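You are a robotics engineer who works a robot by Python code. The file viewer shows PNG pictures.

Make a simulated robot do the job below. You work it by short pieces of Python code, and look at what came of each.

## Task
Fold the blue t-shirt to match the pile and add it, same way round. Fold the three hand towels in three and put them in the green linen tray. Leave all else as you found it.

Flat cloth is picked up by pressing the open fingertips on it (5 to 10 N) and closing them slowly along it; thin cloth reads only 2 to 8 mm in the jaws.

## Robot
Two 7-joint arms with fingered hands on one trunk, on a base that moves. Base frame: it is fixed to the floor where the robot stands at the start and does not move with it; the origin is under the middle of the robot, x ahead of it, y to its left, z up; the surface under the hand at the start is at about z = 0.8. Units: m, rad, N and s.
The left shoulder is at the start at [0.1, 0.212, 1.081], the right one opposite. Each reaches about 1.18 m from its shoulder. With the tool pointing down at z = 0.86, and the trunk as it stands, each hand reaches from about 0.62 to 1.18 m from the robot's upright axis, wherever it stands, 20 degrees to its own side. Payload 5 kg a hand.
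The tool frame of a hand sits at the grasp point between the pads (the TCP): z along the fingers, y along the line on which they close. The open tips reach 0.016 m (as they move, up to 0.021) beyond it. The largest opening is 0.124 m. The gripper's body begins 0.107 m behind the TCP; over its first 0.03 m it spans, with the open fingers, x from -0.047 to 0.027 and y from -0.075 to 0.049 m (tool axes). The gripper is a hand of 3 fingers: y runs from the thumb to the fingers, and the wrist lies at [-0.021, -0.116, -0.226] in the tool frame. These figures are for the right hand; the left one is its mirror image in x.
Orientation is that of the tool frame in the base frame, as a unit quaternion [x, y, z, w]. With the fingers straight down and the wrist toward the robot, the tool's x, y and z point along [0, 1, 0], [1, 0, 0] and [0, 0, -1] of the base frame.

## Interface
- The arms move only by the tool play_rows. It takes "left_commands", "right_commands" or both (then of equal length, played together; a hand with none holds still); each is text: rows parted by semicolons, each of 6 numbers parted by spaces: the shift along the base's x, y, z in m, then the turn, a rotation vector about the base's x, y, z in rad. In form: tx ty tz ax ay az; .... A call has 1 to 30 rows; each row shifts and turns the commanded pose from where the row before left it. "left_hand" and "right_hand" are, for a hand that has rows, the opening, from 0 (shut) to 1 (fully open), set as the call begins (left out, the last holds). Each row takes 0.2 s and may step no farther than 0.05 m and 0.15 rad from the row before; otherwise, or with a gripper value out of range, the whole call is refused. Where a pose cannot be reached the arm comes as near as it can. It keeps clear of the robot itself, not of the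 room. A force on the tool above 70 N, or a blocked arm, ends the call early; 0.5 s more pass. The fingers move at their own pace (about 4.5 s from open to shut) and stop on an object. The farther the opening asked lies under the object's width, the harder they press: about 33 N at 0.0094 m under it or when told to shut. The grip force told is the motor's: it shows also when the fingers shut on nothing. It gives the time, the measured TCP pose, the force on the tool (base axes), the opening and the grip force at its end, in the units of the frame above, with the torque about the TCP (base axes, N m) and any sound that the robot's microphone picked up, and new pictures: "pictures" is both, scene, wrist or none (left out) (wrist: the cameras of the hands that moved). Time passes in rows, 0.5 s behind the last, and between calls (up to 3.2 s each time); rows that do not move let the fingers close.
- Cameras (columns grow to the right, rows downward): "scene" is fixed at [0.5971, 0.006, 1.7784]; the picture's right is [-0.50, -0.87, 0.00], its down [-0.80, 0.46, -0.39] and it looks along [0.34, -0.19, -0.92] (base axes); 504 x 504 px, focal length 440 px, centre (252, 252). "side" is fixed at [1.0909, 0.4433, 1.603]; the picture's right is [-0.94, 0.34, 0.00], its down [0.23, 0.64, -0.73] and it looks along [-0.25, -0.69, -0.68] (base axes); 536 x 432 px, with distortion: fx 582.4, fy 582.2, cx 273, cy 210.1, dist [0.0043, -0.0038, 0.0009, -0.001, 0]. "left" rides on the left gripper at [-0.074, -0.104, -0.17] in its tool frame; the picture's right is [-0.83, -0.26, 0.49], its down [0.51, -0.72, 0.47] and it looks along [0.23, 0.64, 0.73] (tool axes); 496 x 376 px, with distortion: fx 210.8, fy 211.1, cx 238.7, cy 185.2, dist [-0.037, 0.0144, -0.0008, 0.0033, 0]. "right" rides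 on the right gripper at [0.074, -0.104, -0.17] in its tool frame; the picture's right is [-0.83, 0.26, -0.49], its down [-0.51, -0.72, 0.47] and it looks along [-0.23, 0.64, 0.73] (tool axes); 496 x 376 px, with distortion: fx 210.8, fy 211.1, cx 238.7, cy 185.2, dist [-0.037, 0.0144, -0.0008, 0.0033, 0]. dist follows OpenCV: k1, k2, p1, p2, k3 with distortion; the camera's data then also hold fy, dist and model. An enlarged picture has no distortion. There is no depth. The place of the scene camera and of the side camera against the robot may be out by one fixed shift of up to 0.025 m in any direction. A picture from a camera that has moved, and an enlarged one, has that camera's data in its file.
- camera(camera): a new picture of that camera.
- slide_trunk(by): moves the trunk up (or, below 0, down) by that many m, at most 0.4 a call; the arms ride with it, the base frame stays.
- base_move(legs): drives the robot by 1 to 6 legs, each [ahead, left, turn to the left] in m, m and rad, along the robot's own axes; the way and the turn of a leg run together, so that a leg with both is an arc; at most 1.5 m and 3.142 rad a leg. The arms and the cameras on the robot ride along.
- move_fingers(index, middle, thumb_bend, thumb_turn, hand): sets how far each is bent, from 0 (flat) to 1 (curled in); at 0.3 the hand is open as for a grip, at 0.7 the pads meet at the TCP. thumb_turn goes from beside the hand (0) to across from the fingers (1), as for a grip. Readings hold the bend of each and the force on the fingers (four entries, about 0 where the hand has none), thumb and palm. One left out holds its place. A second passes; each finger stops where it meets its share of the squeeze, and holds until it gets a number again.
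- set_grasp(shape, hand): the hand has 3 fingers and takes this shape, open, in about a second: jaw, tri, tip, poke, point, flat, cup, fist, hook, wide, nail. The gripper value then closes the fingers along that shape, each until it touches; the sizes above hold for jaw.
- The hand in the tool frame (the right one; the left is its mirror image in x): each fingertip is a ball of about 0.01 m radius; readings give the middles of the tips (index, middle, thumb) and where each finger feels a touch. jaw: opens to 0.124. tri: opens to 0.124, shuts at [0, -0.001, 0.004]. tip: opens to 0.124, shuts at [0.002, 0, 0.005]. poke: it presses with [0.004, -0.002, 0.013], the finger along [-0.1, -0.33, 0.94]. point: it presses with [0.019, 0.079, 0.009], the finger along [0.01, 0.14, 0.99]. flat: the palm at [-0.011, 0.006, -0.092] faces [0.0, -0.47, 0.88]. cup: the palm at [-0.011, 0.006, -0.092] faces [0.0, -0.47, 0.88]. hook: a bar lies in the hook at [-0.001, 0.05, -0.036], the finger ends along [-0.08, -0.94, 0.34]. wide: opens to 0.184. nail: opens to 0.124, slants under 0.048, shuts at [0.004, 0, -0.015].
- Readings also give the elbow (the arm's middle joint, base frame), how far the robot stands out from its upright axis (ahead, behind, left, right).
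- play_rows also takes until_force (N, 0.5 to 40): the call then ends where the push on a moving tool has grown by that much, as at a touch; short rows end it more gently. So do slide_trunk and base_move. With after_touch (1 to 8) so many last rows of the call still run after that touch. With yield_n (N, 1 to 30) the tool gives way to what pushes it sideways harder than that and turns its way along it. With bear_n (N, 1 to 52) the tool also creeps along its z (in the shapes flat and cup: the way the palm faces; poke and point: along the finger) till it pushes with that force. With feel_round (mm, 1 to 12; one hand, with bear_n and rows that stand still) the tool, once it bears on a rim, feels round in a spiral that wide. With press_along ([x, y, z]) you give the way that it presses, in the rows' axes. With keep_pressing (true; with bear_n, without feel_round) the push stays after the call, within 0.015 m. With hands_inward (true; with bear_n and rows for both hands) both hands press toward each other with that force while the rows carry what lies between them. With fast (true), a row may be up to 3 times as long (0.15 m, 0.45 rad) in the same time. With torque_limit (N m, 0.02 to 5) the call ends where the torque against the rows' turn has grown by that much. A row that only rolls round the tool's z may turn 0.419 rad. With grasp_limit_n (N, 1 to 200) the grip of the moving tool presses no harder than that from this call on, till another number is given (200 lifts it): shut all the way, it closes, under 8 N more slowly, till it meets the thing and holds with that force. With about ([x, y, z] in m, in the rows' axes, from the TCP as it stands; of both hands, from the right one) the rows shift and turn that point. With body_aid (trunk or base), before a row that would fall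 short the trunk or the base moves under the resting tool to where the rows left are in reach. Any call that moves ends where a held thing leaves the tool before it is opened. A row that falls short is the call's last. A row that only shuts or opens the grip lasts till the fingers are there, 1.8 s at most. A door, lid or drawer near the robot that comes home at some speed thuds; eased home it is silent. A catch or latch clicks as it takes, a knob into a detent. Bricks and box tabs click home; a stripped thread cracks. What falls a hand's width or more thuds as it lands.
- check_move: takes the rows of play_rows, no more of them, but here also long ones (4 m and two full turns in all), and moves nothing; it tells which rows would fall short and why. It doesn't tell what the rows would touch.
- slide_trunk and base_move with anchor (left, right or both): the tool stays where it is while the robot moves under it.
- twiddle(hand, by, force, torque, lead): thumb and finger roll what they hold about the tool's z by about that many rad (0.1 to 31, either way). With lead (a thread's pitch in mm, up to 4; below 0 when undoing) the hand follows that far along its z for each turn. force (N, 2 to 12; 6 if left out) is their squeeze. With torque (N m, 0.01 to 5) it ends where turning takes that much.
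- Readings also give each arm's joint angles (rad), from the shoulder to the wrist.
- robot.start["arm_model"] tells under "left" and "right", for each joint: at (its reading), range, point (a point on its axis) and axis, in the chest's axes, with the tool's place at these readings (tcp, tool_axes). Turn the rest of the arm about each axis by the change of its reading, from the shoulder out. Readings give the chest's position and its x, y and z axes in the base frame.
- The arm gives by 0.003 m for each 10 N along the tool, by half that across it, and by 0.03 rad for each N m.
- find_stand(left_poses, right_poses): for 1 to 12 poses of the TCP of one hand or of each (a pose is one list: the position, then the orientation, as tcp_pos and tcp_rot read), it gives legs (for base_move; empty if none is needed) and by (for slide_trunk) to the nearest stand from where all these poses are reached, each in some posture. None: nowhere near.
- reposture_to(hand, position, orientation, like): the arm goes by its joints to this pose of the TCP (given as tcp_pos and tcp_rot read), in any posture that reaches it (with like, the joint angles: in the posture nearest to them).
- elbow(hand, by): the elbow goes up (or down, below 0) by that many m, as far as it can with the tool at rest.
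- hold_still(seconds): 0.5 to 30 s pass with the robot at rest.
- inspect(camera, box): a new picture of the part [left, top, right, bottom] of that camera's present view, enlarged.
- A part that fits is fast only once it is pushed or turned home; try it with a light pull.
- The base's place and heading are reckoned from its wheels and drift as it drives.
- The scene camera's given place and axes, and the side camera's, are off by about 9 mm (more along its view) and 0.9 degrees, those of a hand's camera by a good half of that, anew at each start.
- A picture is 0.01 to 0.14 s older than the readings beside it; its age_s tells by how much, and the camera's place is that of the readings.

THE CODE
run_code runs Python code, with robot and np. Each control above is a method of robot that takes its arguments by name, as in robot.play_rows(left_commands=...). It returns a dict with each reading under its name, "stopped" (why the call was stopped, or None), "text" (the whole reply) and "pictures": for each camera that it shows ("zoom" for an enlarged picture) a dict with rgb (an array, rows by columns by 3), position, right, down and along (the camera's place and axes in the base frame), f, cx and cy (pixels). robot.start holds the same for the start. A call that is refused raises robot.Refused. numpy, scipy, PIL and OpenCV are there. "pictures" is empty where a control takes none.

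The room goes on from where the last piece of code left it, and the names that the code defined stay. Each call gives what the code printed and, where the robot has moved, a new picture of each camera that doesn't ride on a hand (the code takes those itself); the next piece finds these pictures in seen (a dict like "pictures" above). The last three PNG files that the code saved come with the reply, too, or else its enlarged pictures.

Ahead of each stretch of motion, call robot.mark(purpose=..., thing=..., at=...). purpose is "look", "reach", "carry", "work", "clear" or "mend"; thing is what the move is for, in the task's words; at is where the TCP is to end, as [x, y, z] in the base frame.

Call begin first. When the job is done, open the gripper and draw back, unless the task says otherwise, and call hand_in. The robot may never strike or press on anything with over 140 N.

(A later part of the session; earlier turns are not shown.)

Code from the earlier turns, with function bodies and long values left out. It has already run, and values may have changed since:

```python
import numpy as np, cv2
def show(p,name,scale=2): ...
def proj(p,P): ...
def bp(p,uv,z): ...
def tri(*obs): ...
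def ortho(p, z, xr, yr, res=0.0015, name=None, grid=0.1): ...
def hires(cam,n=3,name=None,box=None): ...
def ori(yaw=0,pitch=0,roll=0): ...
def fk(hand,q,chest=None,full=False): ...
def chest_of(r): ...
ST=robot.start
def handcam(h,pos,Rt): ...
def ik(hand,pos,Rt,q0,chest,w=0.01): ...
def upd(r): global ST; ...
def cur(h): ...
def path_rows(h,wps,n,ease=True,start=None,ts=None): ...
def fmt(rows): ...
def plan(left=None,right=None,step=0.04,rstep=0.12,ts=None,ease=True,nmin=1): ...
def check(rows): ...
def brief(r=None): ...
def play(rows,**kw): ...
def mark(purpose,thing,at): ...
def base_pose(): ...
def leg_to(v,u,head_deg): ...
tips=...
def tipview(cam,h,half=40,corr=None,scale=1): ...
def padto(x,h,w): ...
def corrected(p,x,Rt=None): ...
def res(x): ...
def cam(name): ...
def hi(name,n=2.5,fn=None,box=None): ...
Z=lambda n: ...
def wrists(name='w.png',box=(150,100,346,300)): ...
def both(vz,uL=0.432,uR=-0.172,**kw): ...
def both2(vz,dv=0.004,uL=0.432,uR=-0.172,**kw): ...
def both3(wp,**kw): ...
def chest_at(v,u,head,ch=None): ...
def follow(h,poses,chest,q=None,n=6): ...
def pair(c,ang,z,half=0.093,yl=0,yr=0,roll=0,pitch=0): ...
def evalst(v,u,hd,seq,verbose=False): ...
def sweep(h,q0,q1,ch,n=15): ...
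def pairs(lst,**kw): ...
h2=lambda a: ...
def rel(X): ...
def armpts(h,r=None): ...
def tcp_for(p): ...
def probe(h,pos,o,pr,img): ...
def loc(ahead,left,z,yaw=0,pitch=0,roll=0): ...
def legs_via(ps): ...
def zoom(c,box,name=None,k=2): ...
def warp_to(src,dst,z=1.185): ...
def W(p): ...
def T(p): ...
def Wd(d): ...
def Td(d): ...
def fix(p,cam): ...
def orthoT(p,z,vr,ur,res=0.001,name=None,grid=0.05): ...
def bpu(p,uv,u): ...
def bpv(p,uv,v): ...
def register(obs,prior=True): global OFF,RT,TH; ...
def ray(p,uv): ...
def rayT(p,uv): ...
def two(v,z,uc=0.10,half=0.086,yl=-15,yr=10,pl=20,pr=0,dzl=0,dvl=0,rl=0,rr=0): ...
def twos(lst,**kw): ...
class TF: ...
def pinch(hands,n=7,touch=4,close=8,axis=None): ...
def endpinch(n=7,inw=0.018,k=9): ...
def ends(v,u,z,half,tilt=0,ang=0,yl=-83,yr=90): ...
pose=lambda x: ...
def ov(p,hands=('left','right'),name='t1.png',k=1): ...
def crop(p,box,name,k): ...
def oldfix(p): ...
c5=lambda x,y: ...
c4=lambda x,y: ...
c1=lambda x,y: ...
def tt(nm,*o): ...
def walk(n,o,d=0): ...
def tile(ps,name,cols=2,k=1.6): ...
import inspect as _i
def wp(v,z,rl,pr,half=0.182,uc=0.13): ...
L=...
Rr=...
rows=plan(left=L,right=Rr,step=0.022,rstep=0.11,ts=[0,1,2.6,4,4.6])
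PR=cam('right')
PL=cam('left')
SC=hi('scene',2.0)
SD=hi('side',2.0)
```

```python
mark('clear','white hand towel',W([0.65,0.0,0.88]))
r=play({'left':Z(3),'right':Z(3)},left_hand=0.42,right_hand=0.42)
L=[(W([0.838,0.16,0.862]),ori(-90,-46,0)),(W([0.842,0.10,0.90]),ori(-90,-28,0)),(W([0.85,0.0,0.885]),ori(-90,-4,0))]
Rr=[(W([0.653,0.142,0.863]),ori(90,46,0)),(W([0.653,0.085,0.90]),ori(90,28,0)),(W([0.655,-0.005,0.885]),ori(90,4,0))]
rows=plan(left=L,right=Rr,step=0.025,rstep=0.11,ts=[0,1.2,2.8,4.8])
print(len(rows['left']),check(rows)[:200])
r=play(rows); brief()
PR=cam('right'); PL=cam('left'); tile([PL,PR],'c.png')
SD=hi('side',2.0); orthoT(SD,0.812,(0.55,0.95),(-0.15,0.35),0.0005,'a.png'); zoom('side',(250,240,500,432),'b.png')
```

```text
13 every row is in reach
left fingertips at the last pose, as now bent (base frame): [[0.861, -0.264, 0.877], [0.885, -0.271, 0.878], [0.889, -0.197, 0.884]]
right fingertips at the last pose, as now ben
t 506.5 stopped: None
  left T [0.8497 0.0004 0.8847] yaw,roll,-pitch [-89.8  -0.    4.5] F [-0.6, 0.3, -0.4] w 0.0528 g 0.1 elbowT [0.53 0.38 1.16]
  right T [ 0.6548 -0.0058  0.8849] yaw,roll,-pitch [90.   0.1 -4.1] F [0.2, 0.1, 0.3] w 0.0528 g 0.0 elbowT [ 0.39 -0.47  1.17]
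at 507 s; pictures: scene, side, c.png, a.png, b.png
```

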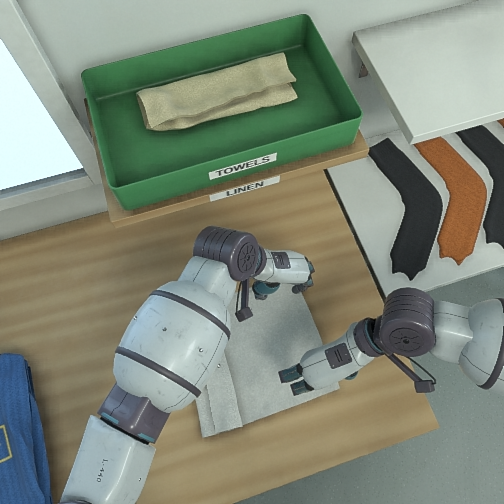

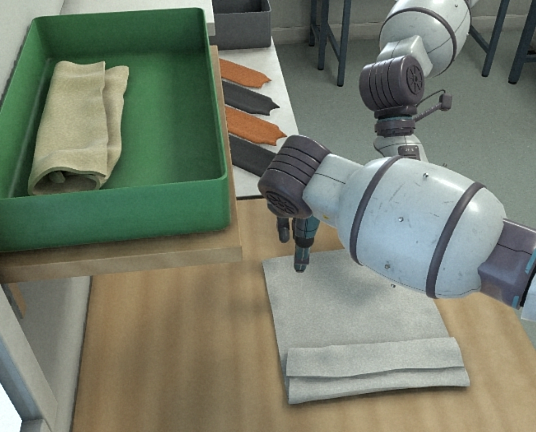

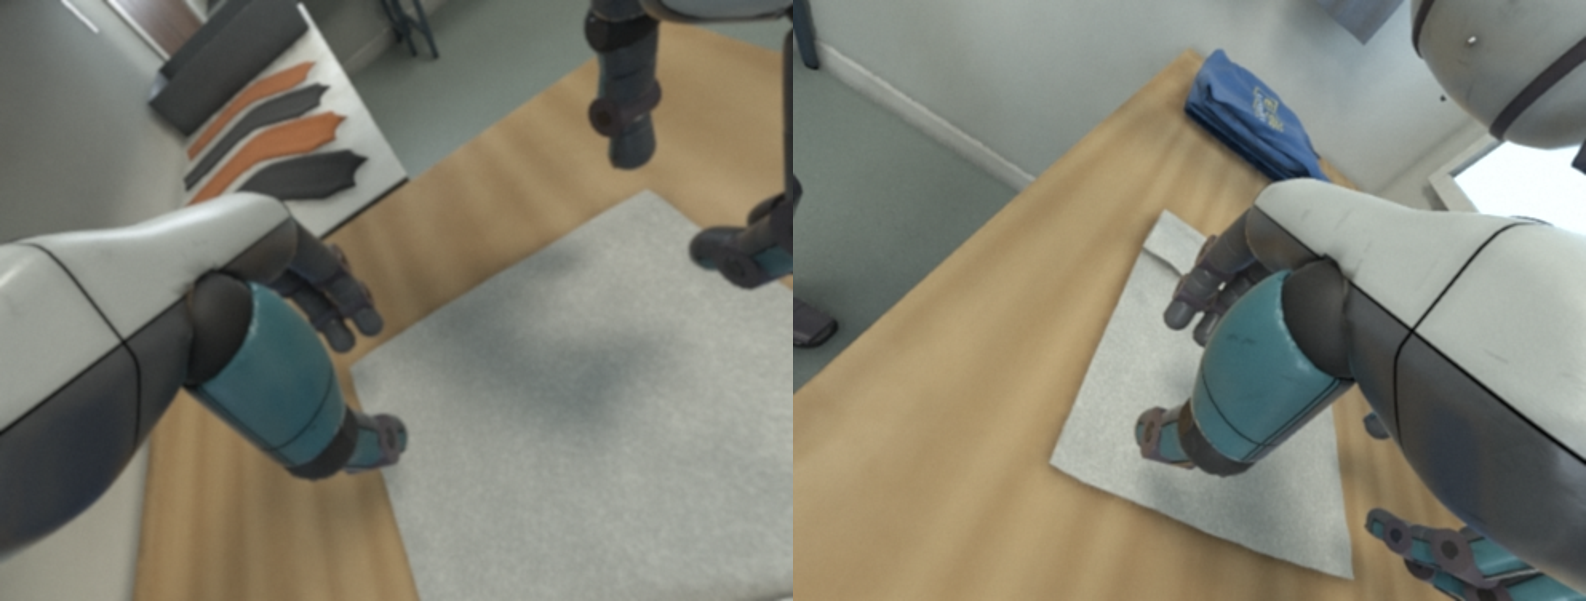

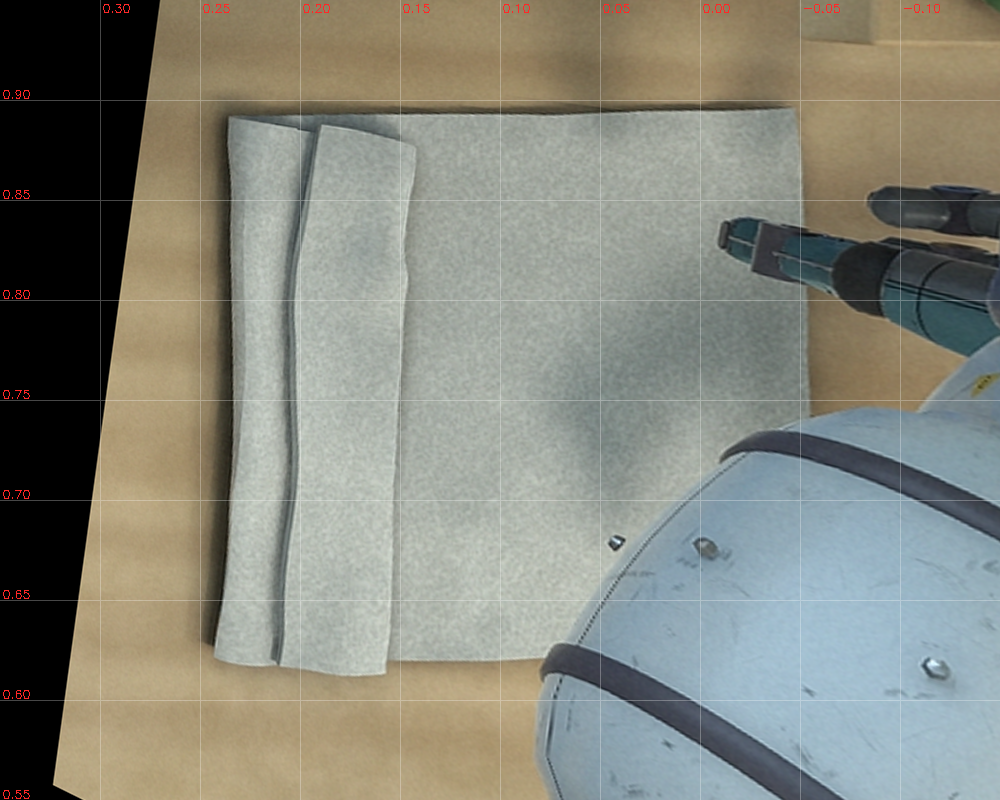

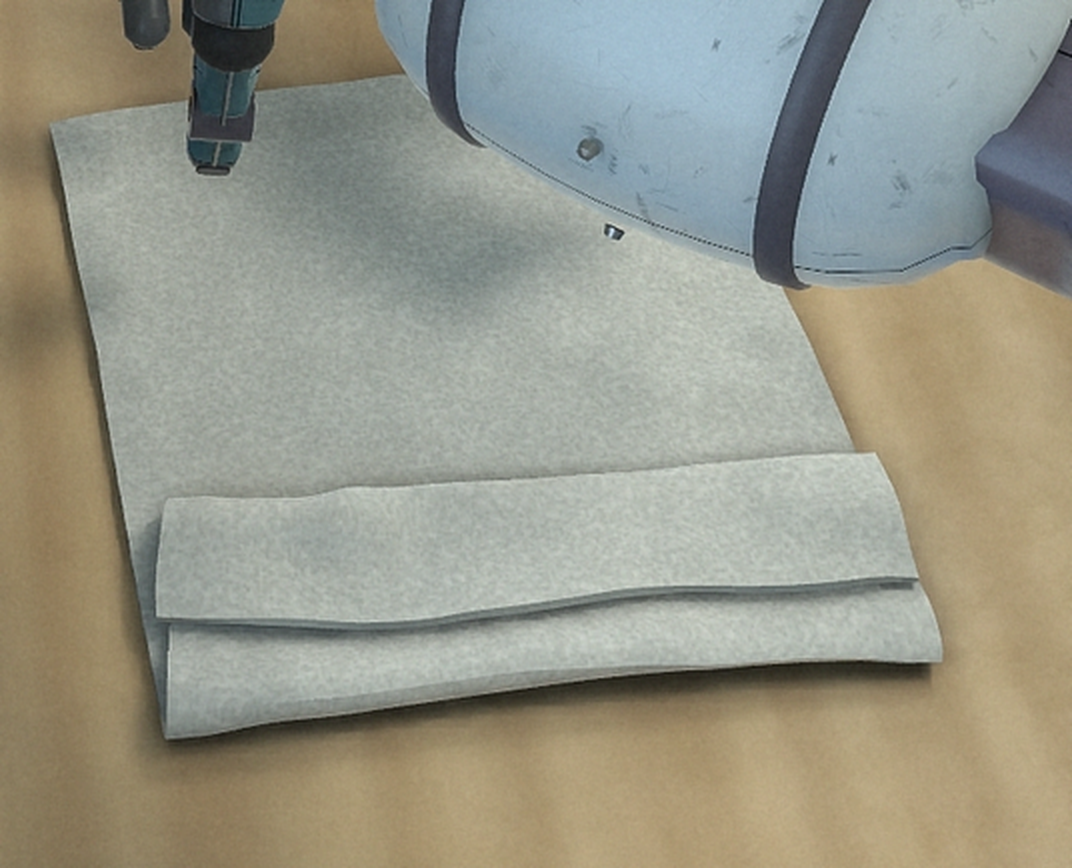

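```python
zs=zoom('scene',(185,365,265,445),'a.png'); zr=zoom('right',(200,115,280,185),'b.png'); zd=zoom('side',(400,320,490,400),'c.png')
```

```text
at 507 s; pictures: a.png, b.png, c.png
```

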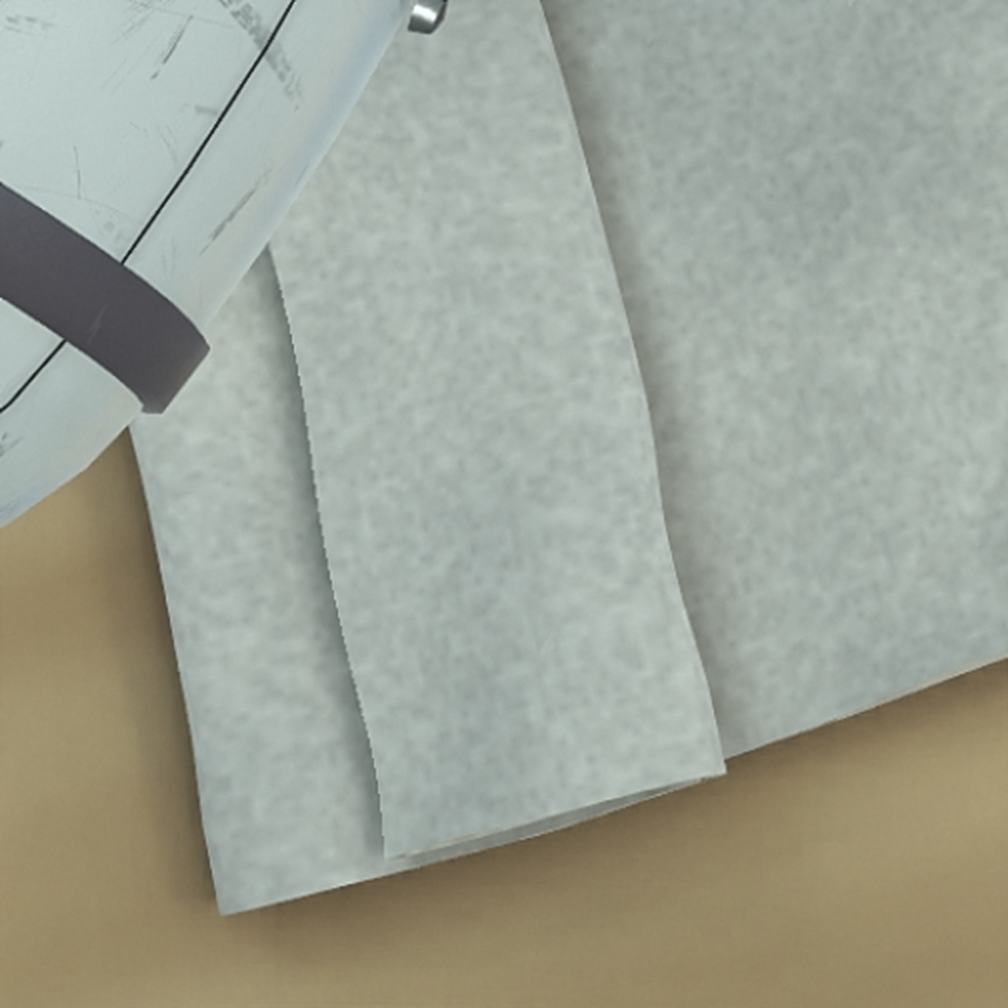

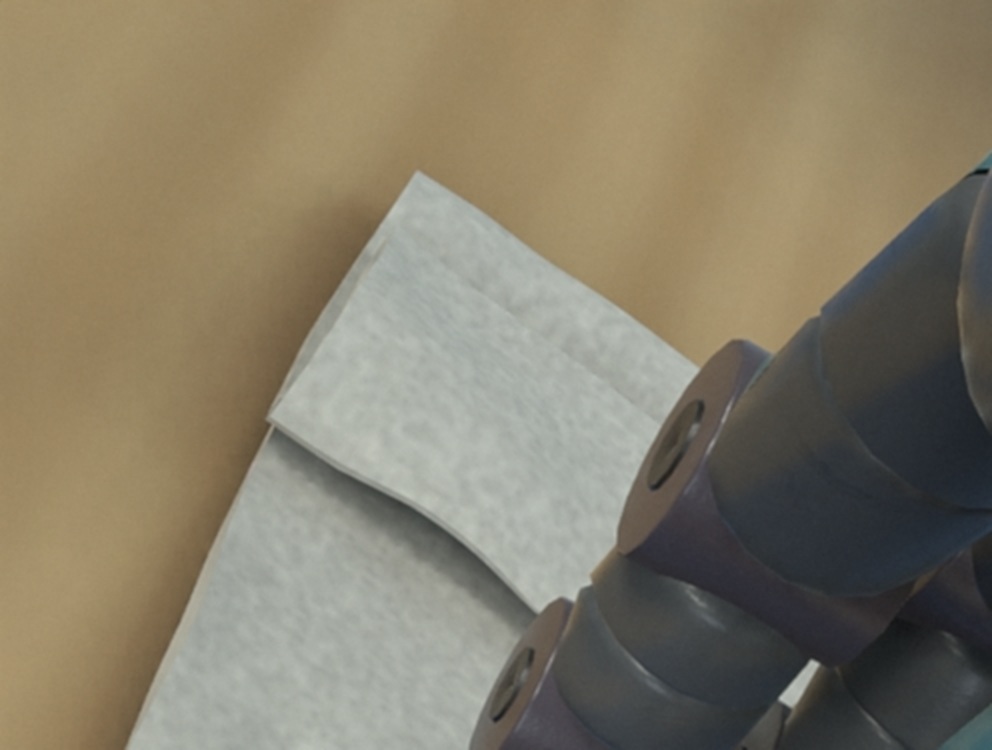

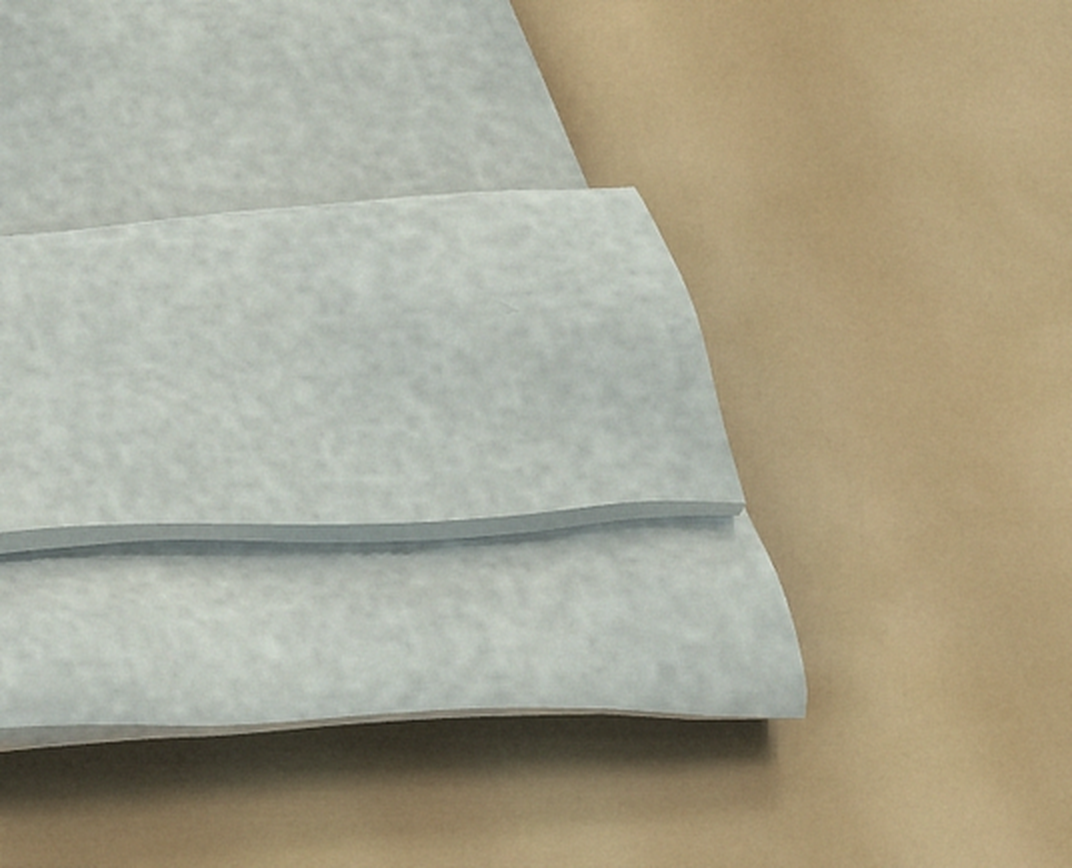

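```python
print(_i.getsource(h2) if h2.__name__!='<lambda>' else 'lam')
for nm,a,b,c in[('fold',(221,915),(806,717),(418,171)),('hem edge',(385,857),(744,504),(385,243)),('crease',(725,772),(636,187),(270,417))]:
    tt(nm+' sc+sd',(zs,h2(a)),(zd,h2(b))); tt(nm+' sc+r',(zs,h2(a)),(zr,h2(c)))
SC=hi('scene',2.0); SD=hi('side',2.0)
```

```text
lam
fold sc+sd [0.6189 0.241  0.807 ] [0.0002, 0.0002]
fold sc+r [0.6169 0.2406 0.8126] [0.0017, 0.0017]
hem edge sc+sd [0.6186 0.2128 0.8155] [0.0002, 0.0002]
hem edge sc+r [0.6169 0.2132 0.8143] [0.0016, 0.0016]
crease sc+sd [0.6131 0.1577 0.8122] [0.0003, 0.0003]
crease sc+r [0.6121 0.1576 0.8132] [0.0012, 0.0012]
at 507 s; pictures: 1731_zoom.png, 1732_zoom.png, 1733_zoom.png
```

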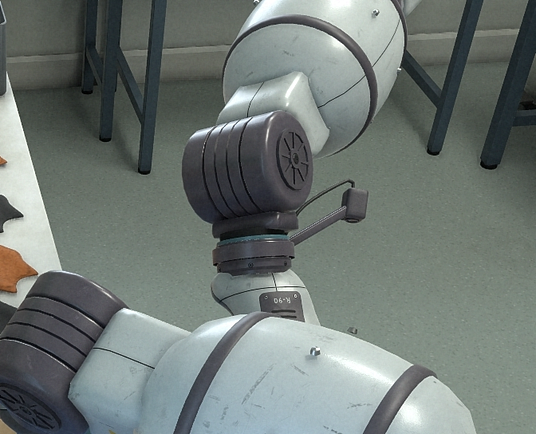

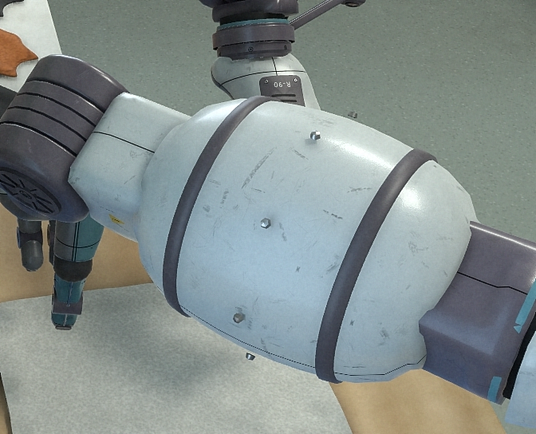

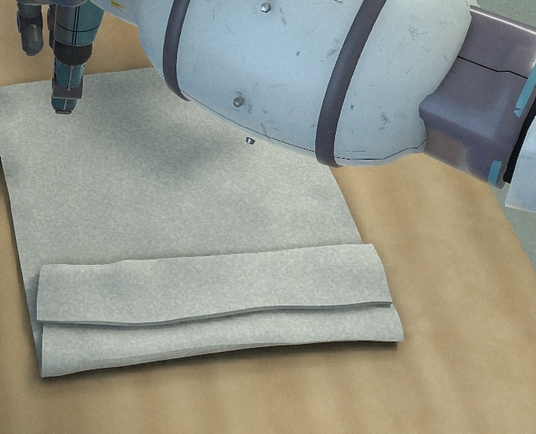

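```python
def tip_pose(h,idx,P,o):
    t=np.array(ST[h+'_fingertips'])[idx].mean(0)
    return (W(P)-o.apply(t),o)
oL=ori(-90,10,0); oR=ori(90,-10,0)
print(ST['left_fingertips'],ST['right_fingertips'])
L=[tip_pose('left',[2],[0.84,0.17,0.868],oL),tip_pose('left',[2],[0.84,0.222,0.85],oL),tip_pose('left',[2],[0.84,0.222,0.825],oL)]
Rr=[tip_pose('right',[0,1],[0.675,0.175,0.868],oR),tip_pose('right',[0,1],[0.678,0.227,0.85],oR),tip_pose('right',[0,1],[0.678,0.227,0.824],oR)]
rows=plan(left=L,right=Rr,step=0.03,rstep=0.11,ts=[0,4,6,7.5])
print(len(rows['left']),check(rows))
mark('mend','white hand towel',Rr[-1][0])
r=play(rows); brief()
print([T(p).round(4) for p in tips('left')],[T(p).round(4) for p in tips('right')])
PR=cam('right'); PL=cam('left'); tile([PL,PR],'c.png'); zoom('side',(270,290,490,432),'b.png')
```

```text
[[-0.0098, 0.0366, 0.0055], [0.0158, 0.036, 0.0046], [-0.0002, -0.0369, 0.0031]] [[0.008, 0.0354, 0.0049], [-0.0159, 0.036, 0.0047], [0.0005, -0.0373, 0.0041]]
13 every row is in reach
left fingertips at the last pose, as now bent (base frame): [[0.902, -0.084, 0.836], [0.925, -0.09, 0.836], [0.931, -0.017, 0.824]]
right fingertips at the last pose, as now bent (base frame): [[0.765, 0.036, 0.824], [0.788, 0.03, 0.824], [0.752, -0.035, 0.838]]
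t 509.5 stopped: None
  left T [0.8403 0.186  0.8342] yaw,roll,-pitch [-90.1   0.1 -10.1] F [-0.9, 0.4, -0.1] w 0.0528 g 0.0 elbowT [0.46 0.51 1.1 ]
  right T [0.6746 0.1934 0.8358] yaw,roll,-pitch [89.6 -0.3 10. ] F [-0.2, 0.0, 0.4] w 0.0528 g 0.1 elbowT [ 0.52 -0.28  1.17]
[array([0.8305, 0.149 , 0.8352]), array([0.8561, 0.1497, 0.836 ]), array([0.8402, 0.2218, 0.8247])] [array([0.6669, 0.2275, 0.8248]), array([0.6908, 0.2279, 0.825 ]), array([0.6738, 0.156 , 0.8383])]
at 510 s; pictures: scene, side, c.png, b.png
```

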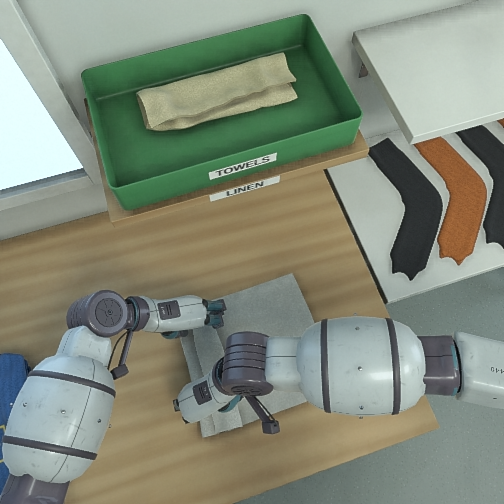

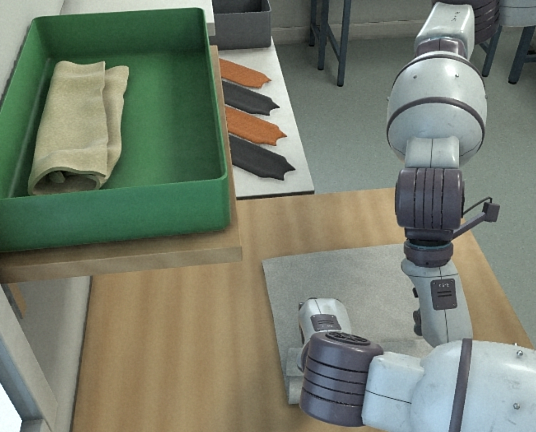

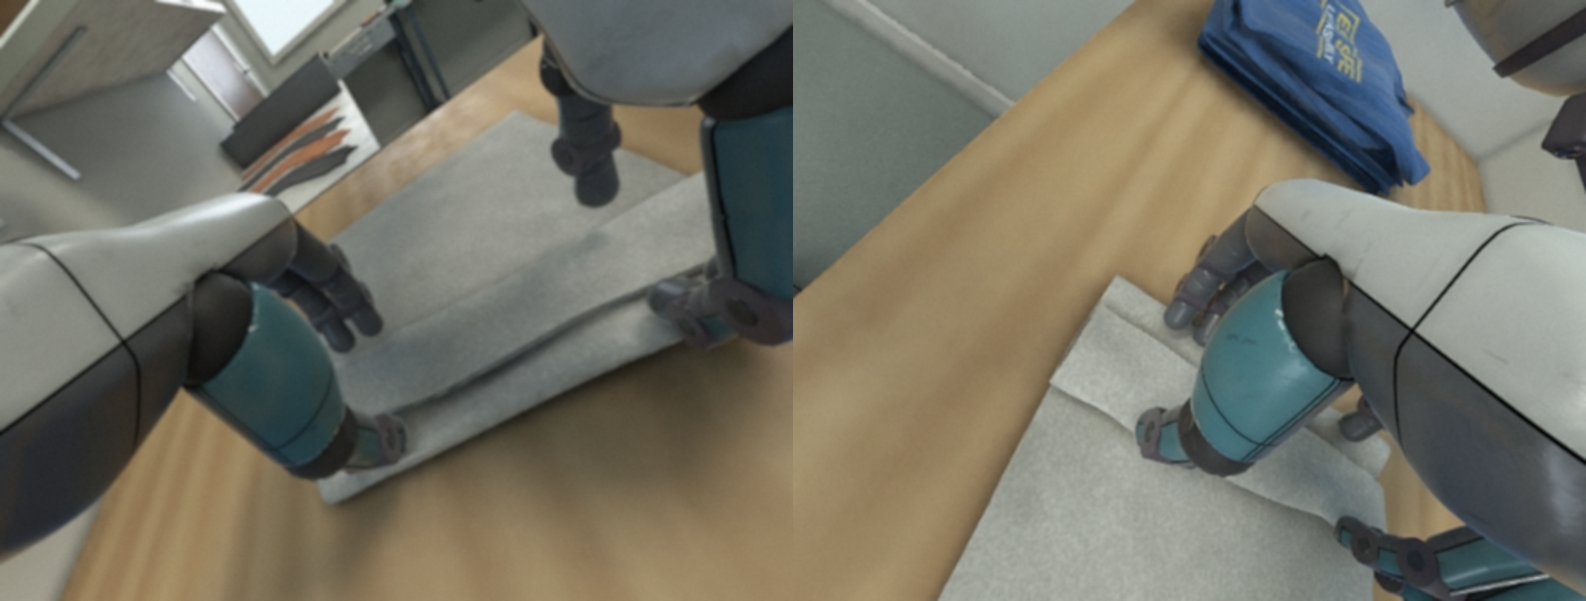

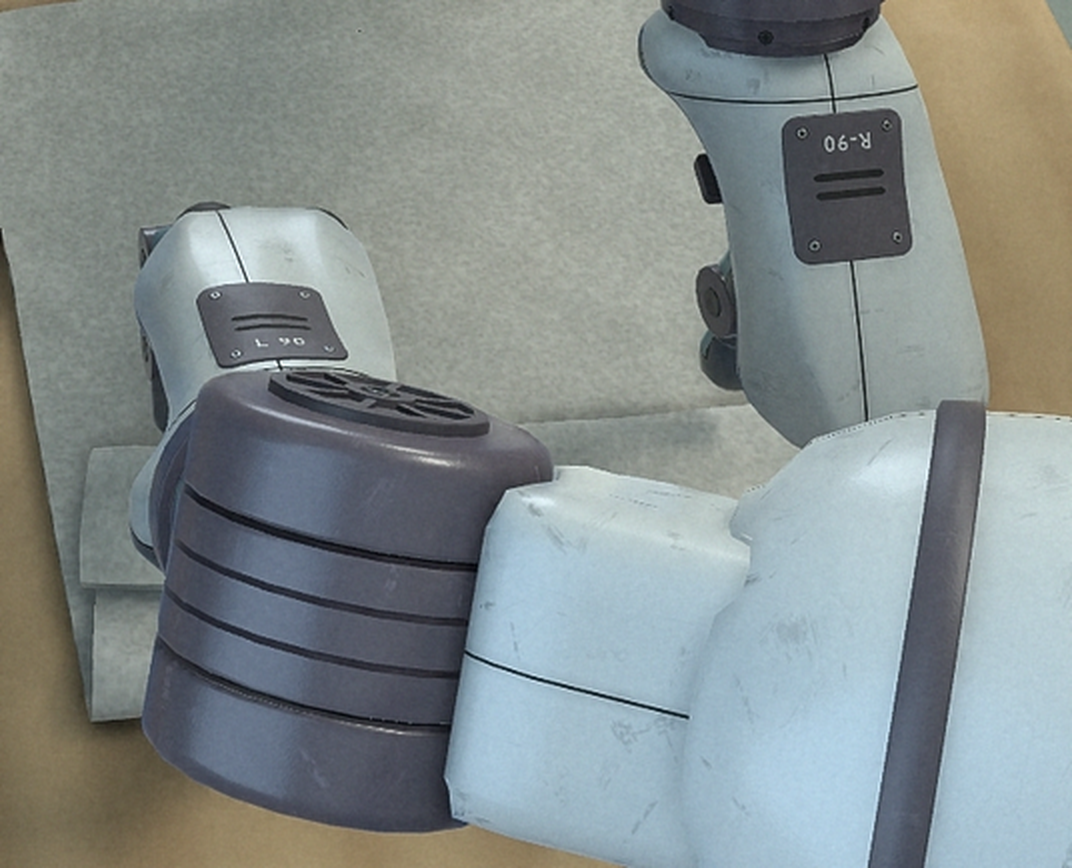

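```python
a=zoom('left',(380,145,480,225),'a.png'); b=zoom('right',(310,235,400,310),'b.png'); c=zoom('left',(185,235,285,320),'c.png')
```

```text
at 510 s; pictures: a.png, b.png, c.png
```

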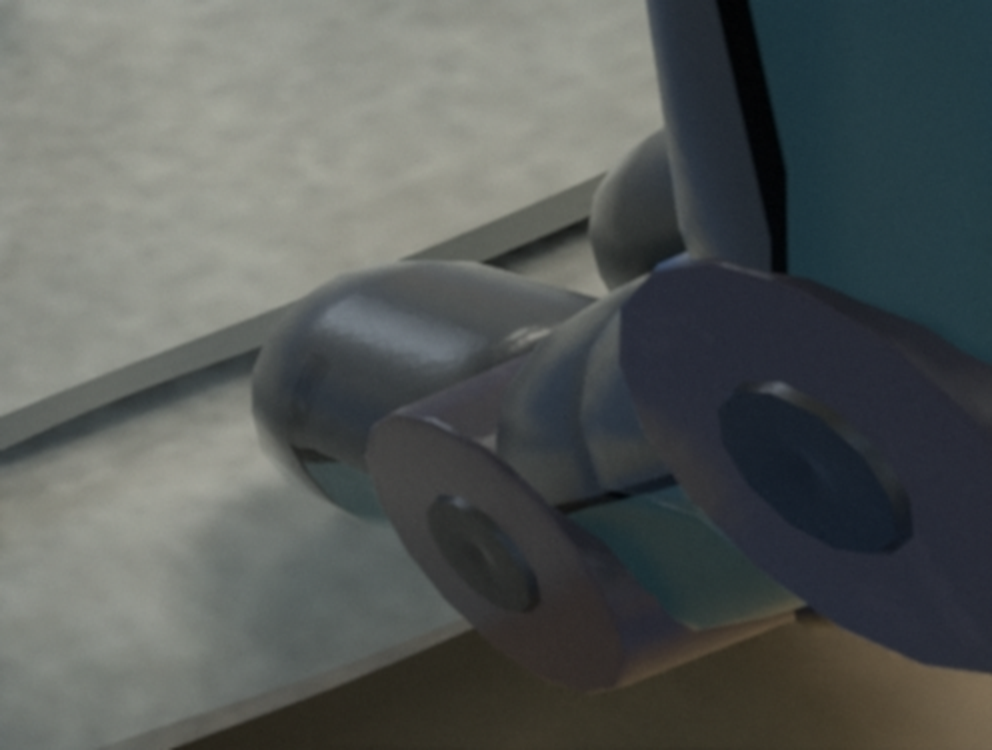

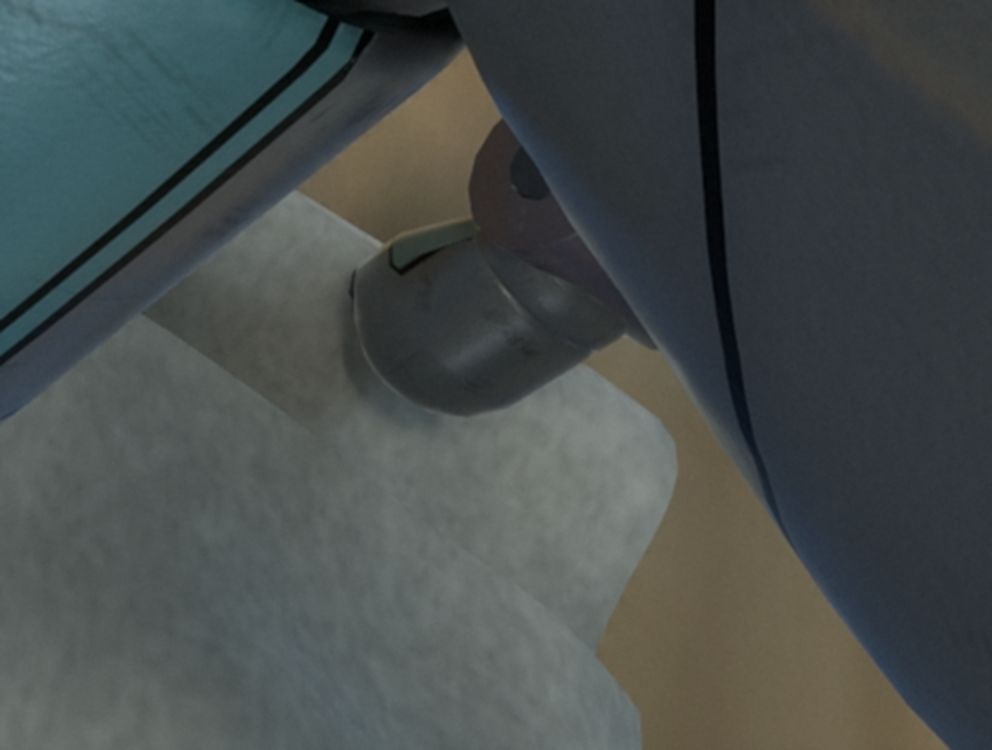

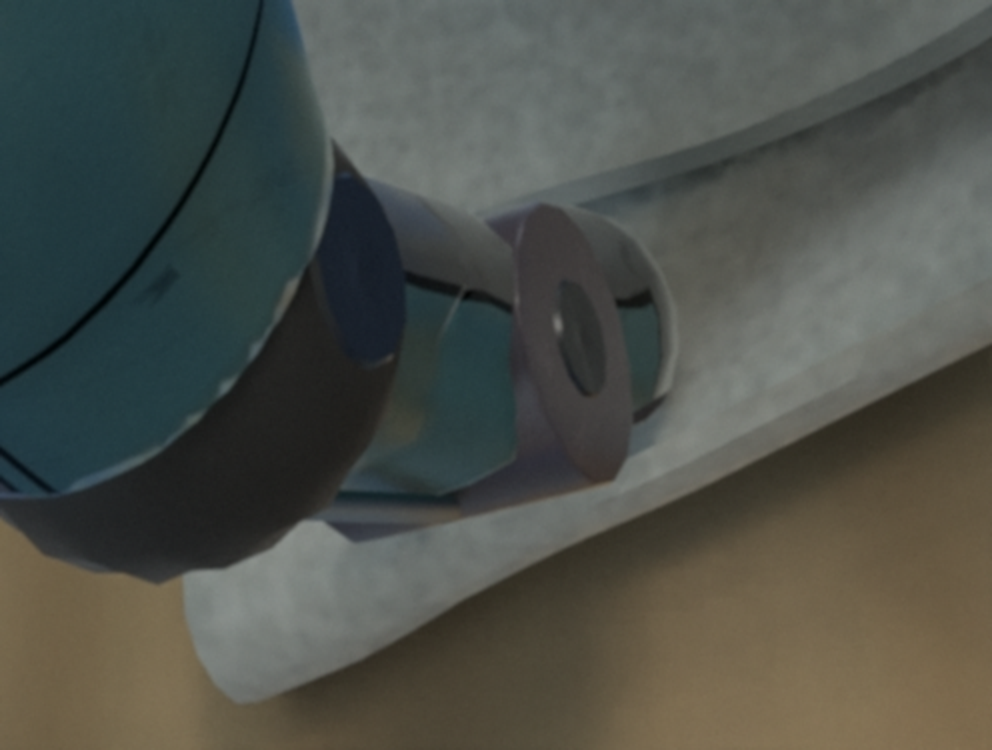

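```python
def shift(dl=None,dr=None,n=4):
    rows={}
    for h,d in(('left',dl),('right',dr)):
        if d is not None:
            x=np.zeros((n,6)); x[:,:3]=Wd(np.array(d,float))/n; rows[h]=x
    return rows
rows=shift([0,-0.05,0],[0,-0.053,0],5); rows['right'][0,2]=-0.002
r=play(rows); brief()
PR=cam('right'); PL=cam('left'); tile([PL,PR],'c.png'); a=zoom('left',(190,90,496,330),'a.png')
```

```text
t 511.1 stopped: None
  left T [0.8404 0.1363 0.8339] yaw,roll,-pitch [-90.1   0.1 -10.1] F [-0.3, 0.5, -0.5] w 0.0528 g 0.1 elbowT [0.47 0.49 1.1 ]
  right T [0.6738 0.1402 0.833 ] yaw,roll,-pitch [89.6 -0.3  9.9] F [-0.4, 0.2, 0.2] w 0.0528 g 0.0 elbowT [ 0.5  -0.32  1.17]
at 511 s; pictures: scene, side, c.png, a.png
```

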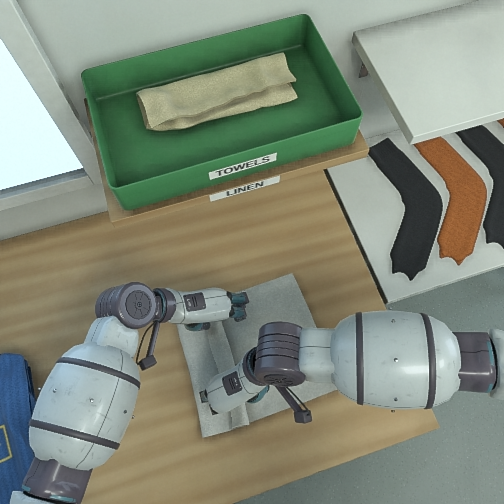

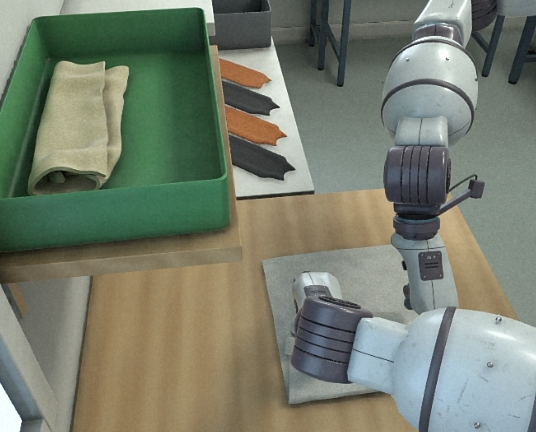

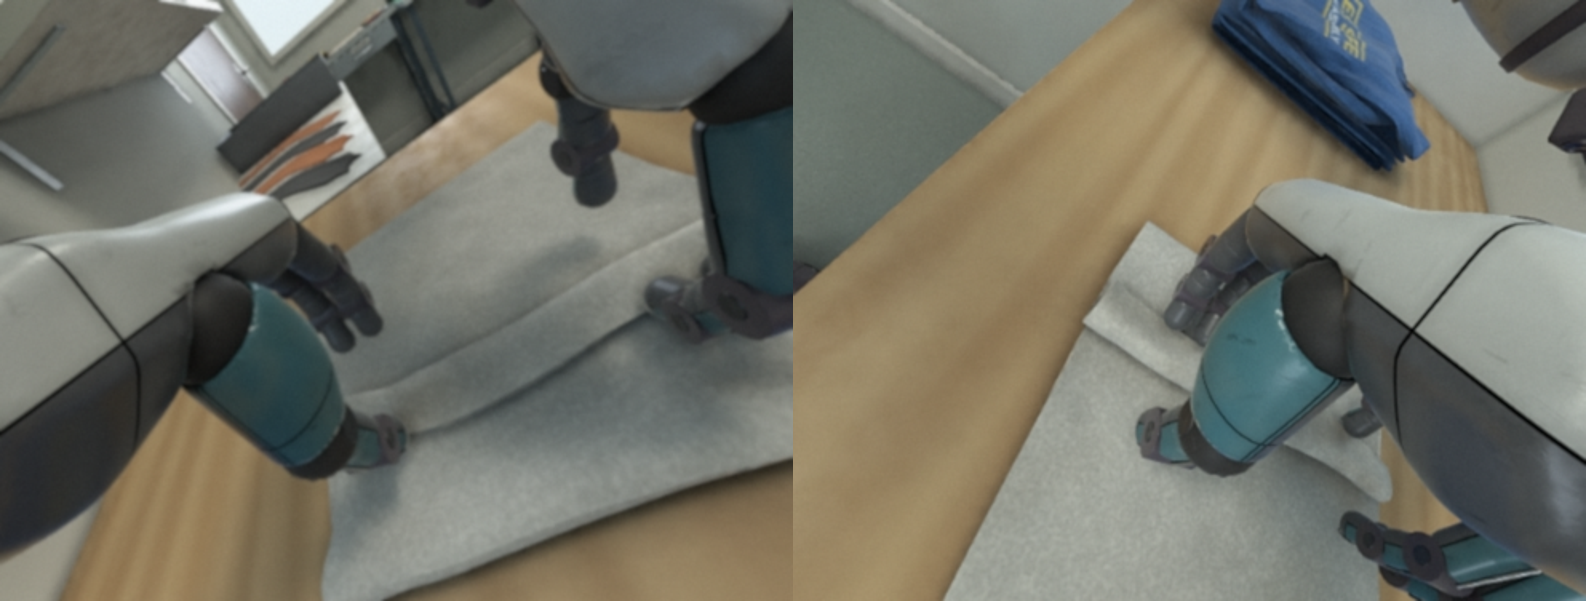

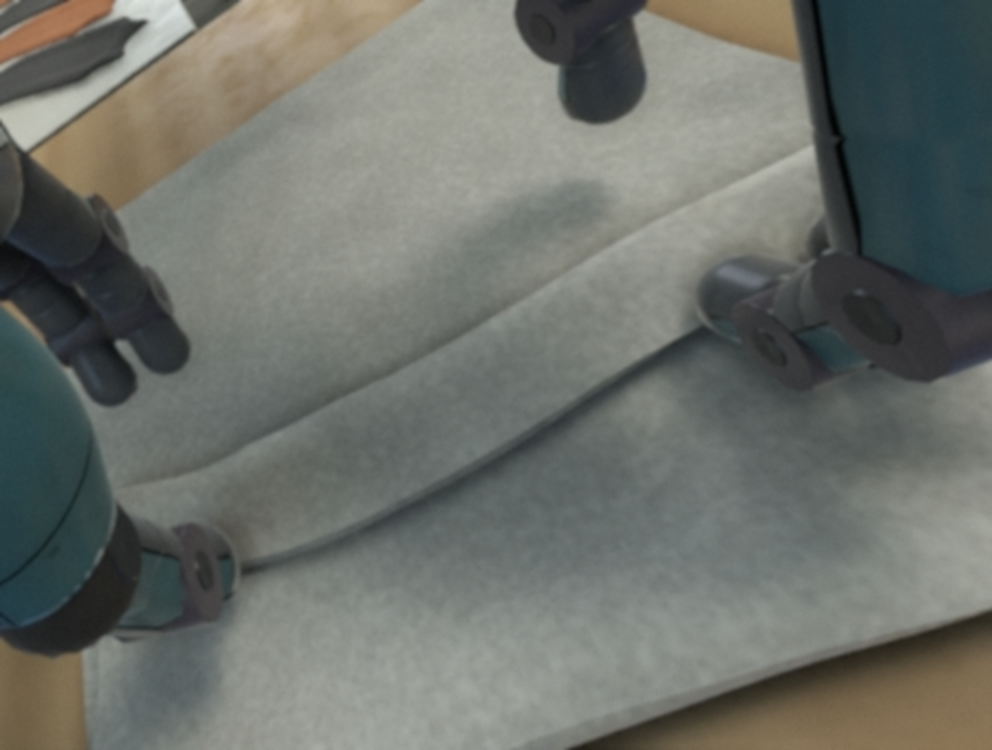

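```python
rows=shift([0,-0.072,0],[0,-0.072,0],7)
r=play(rows); brief()
PR=cam('right'); PL=cam('left'); tile([PL,PR],'c.png'); a=zoom('left',(190,120,496,376),'a.png')
```

```text
t 513.0 stopped: None
  left T [0.8404 0.0638 0.8341] yaw,roll,-pitch [-90.1   0.1 -10.1] F [-0.3, 0.2, -0.3] w 0.0528 g 0.0 elbowT [0.49 0.45 1.09]
  right T [0.674  0.0676 0.8328] yaw,roll,-pitch [89.7 -0.2  9.9] F [0.1, -0.1, 0.2] w 0.0524 g 0.1 elbowT [ 0.47 -0.38  1.18]
at 513 s; pictures: scene, side, c.png, a.png
```

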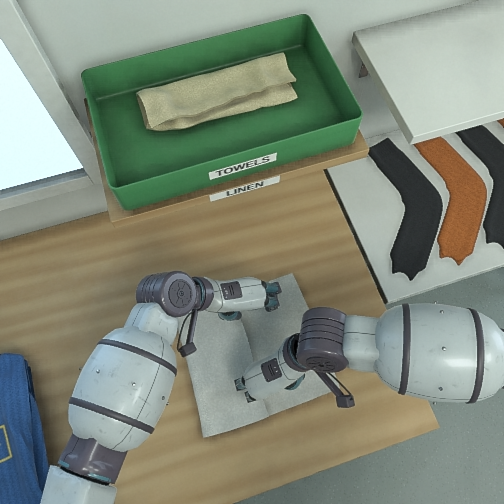

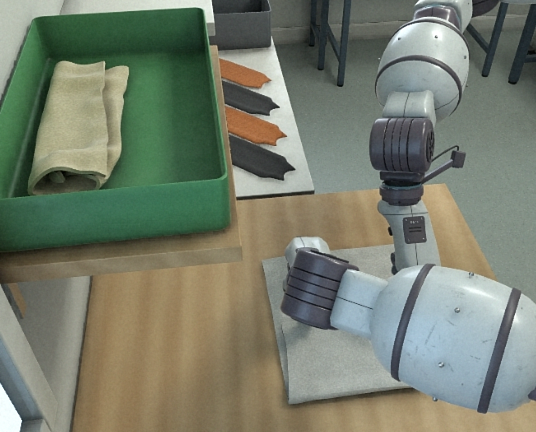

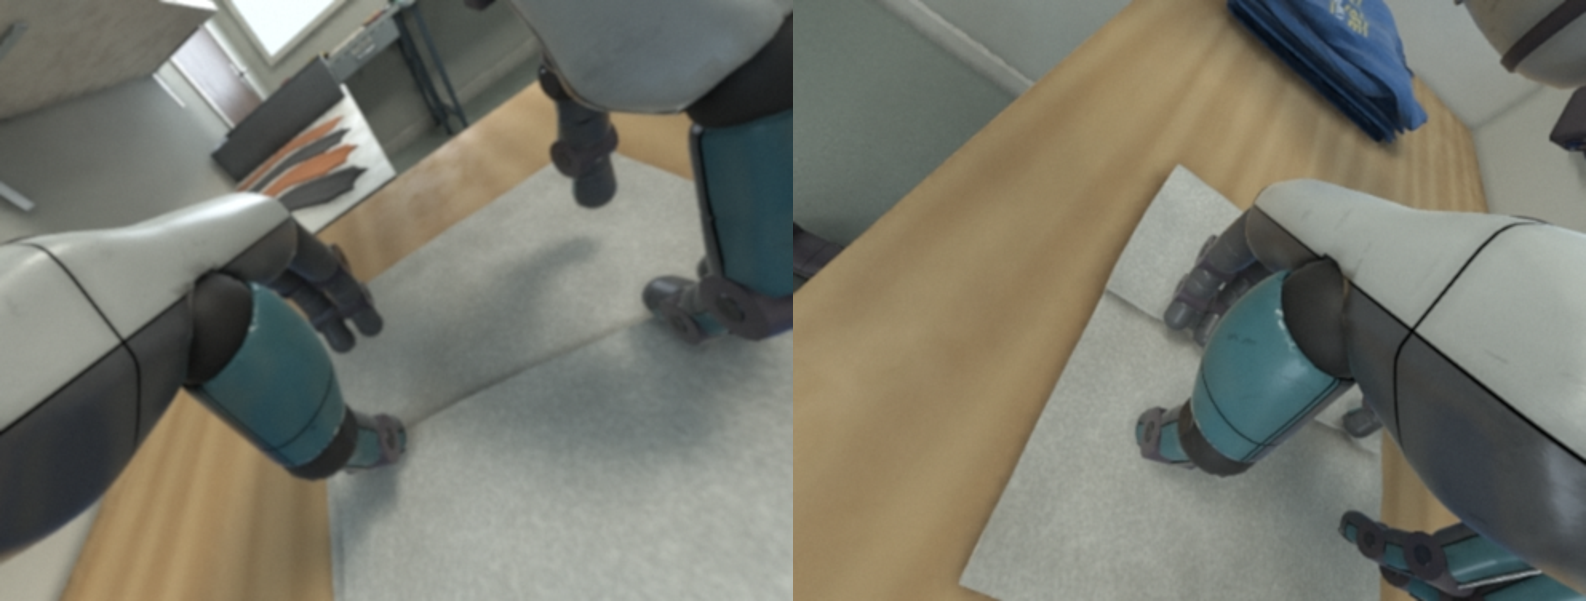

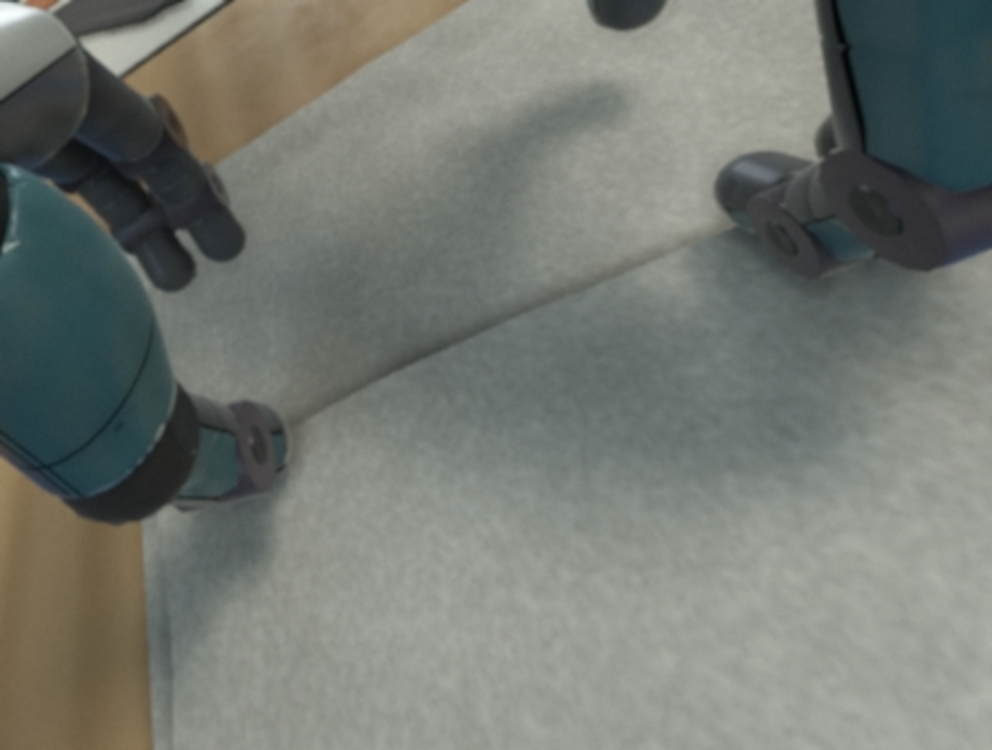

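```python
L=[(W([0.848,0.03,0.85]),ori(-90,6,0)),(W([0.857,-0.022,0.842]),ori(-89,0,0)),(W([0.857,-0.025,0.824]),ori(-89,0,0))]
Rr=[(W([0.667,0.03,0.85]),ori(90,-6,0)),(W([0.657,-0.029,0.842]),ori(91,0,0)),(W([0.657,-0.032,0.823]),ori(91,0,0))]
rows=plan(left=L,right=Rr,step=0.022,ts=[0,1,2.2,3])
print(len(rows['left']),check(rows)[:100])
mark('reach','white hand towel',Rr[-1][0])
r=play(rows,left_hand=0.28,right_hand=0.28); brief()
print(ST['left_fingertips'],ST['right_fingertips'])
PR=cam('right'); PL=cam('left'); tile([PL,PR],'c.png')
SD=hi('side',2.0); orthoT(SD,0.808,(0.55,0.95),(-0.15,0.35),0.0005,'a.png')
```

```text
11 every row is in reach
left fingertips at the last pose, as now bent (base frame): [[0.861, -0.291, 0
t 515.5 stopped: None
  left T [ 0.8578 -0.0253  0.8247] yaw,roll,-pitch [-89.1  -0.3  -0.2] F [-0.5, 0.4, -0.4] w 0.0346 g 0.1 elbowT [0.52 0.35 1.12]
  right T [ 0.6574 -0.0318  0.8234] yaw,roll,-pitch [90.8  0.1  0.1] F [-0.3, -0.2, 0.4] w 0.0353 g 0.1 elbowT [ 0.4  -0.47  1.16]
[[-0.0073, 0.0271, 0.0048], [0.0146, 0.0272, 0.0047], [0.0, -0.0285, 0.0028]] [[0.0084, 0.027, 0.0057], [-0.0159, 0.0267, 0.0047], [0.0002, -0.0295, 0.0022]]
at 516 s; pictures: scene, side, c.png, a.png
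```

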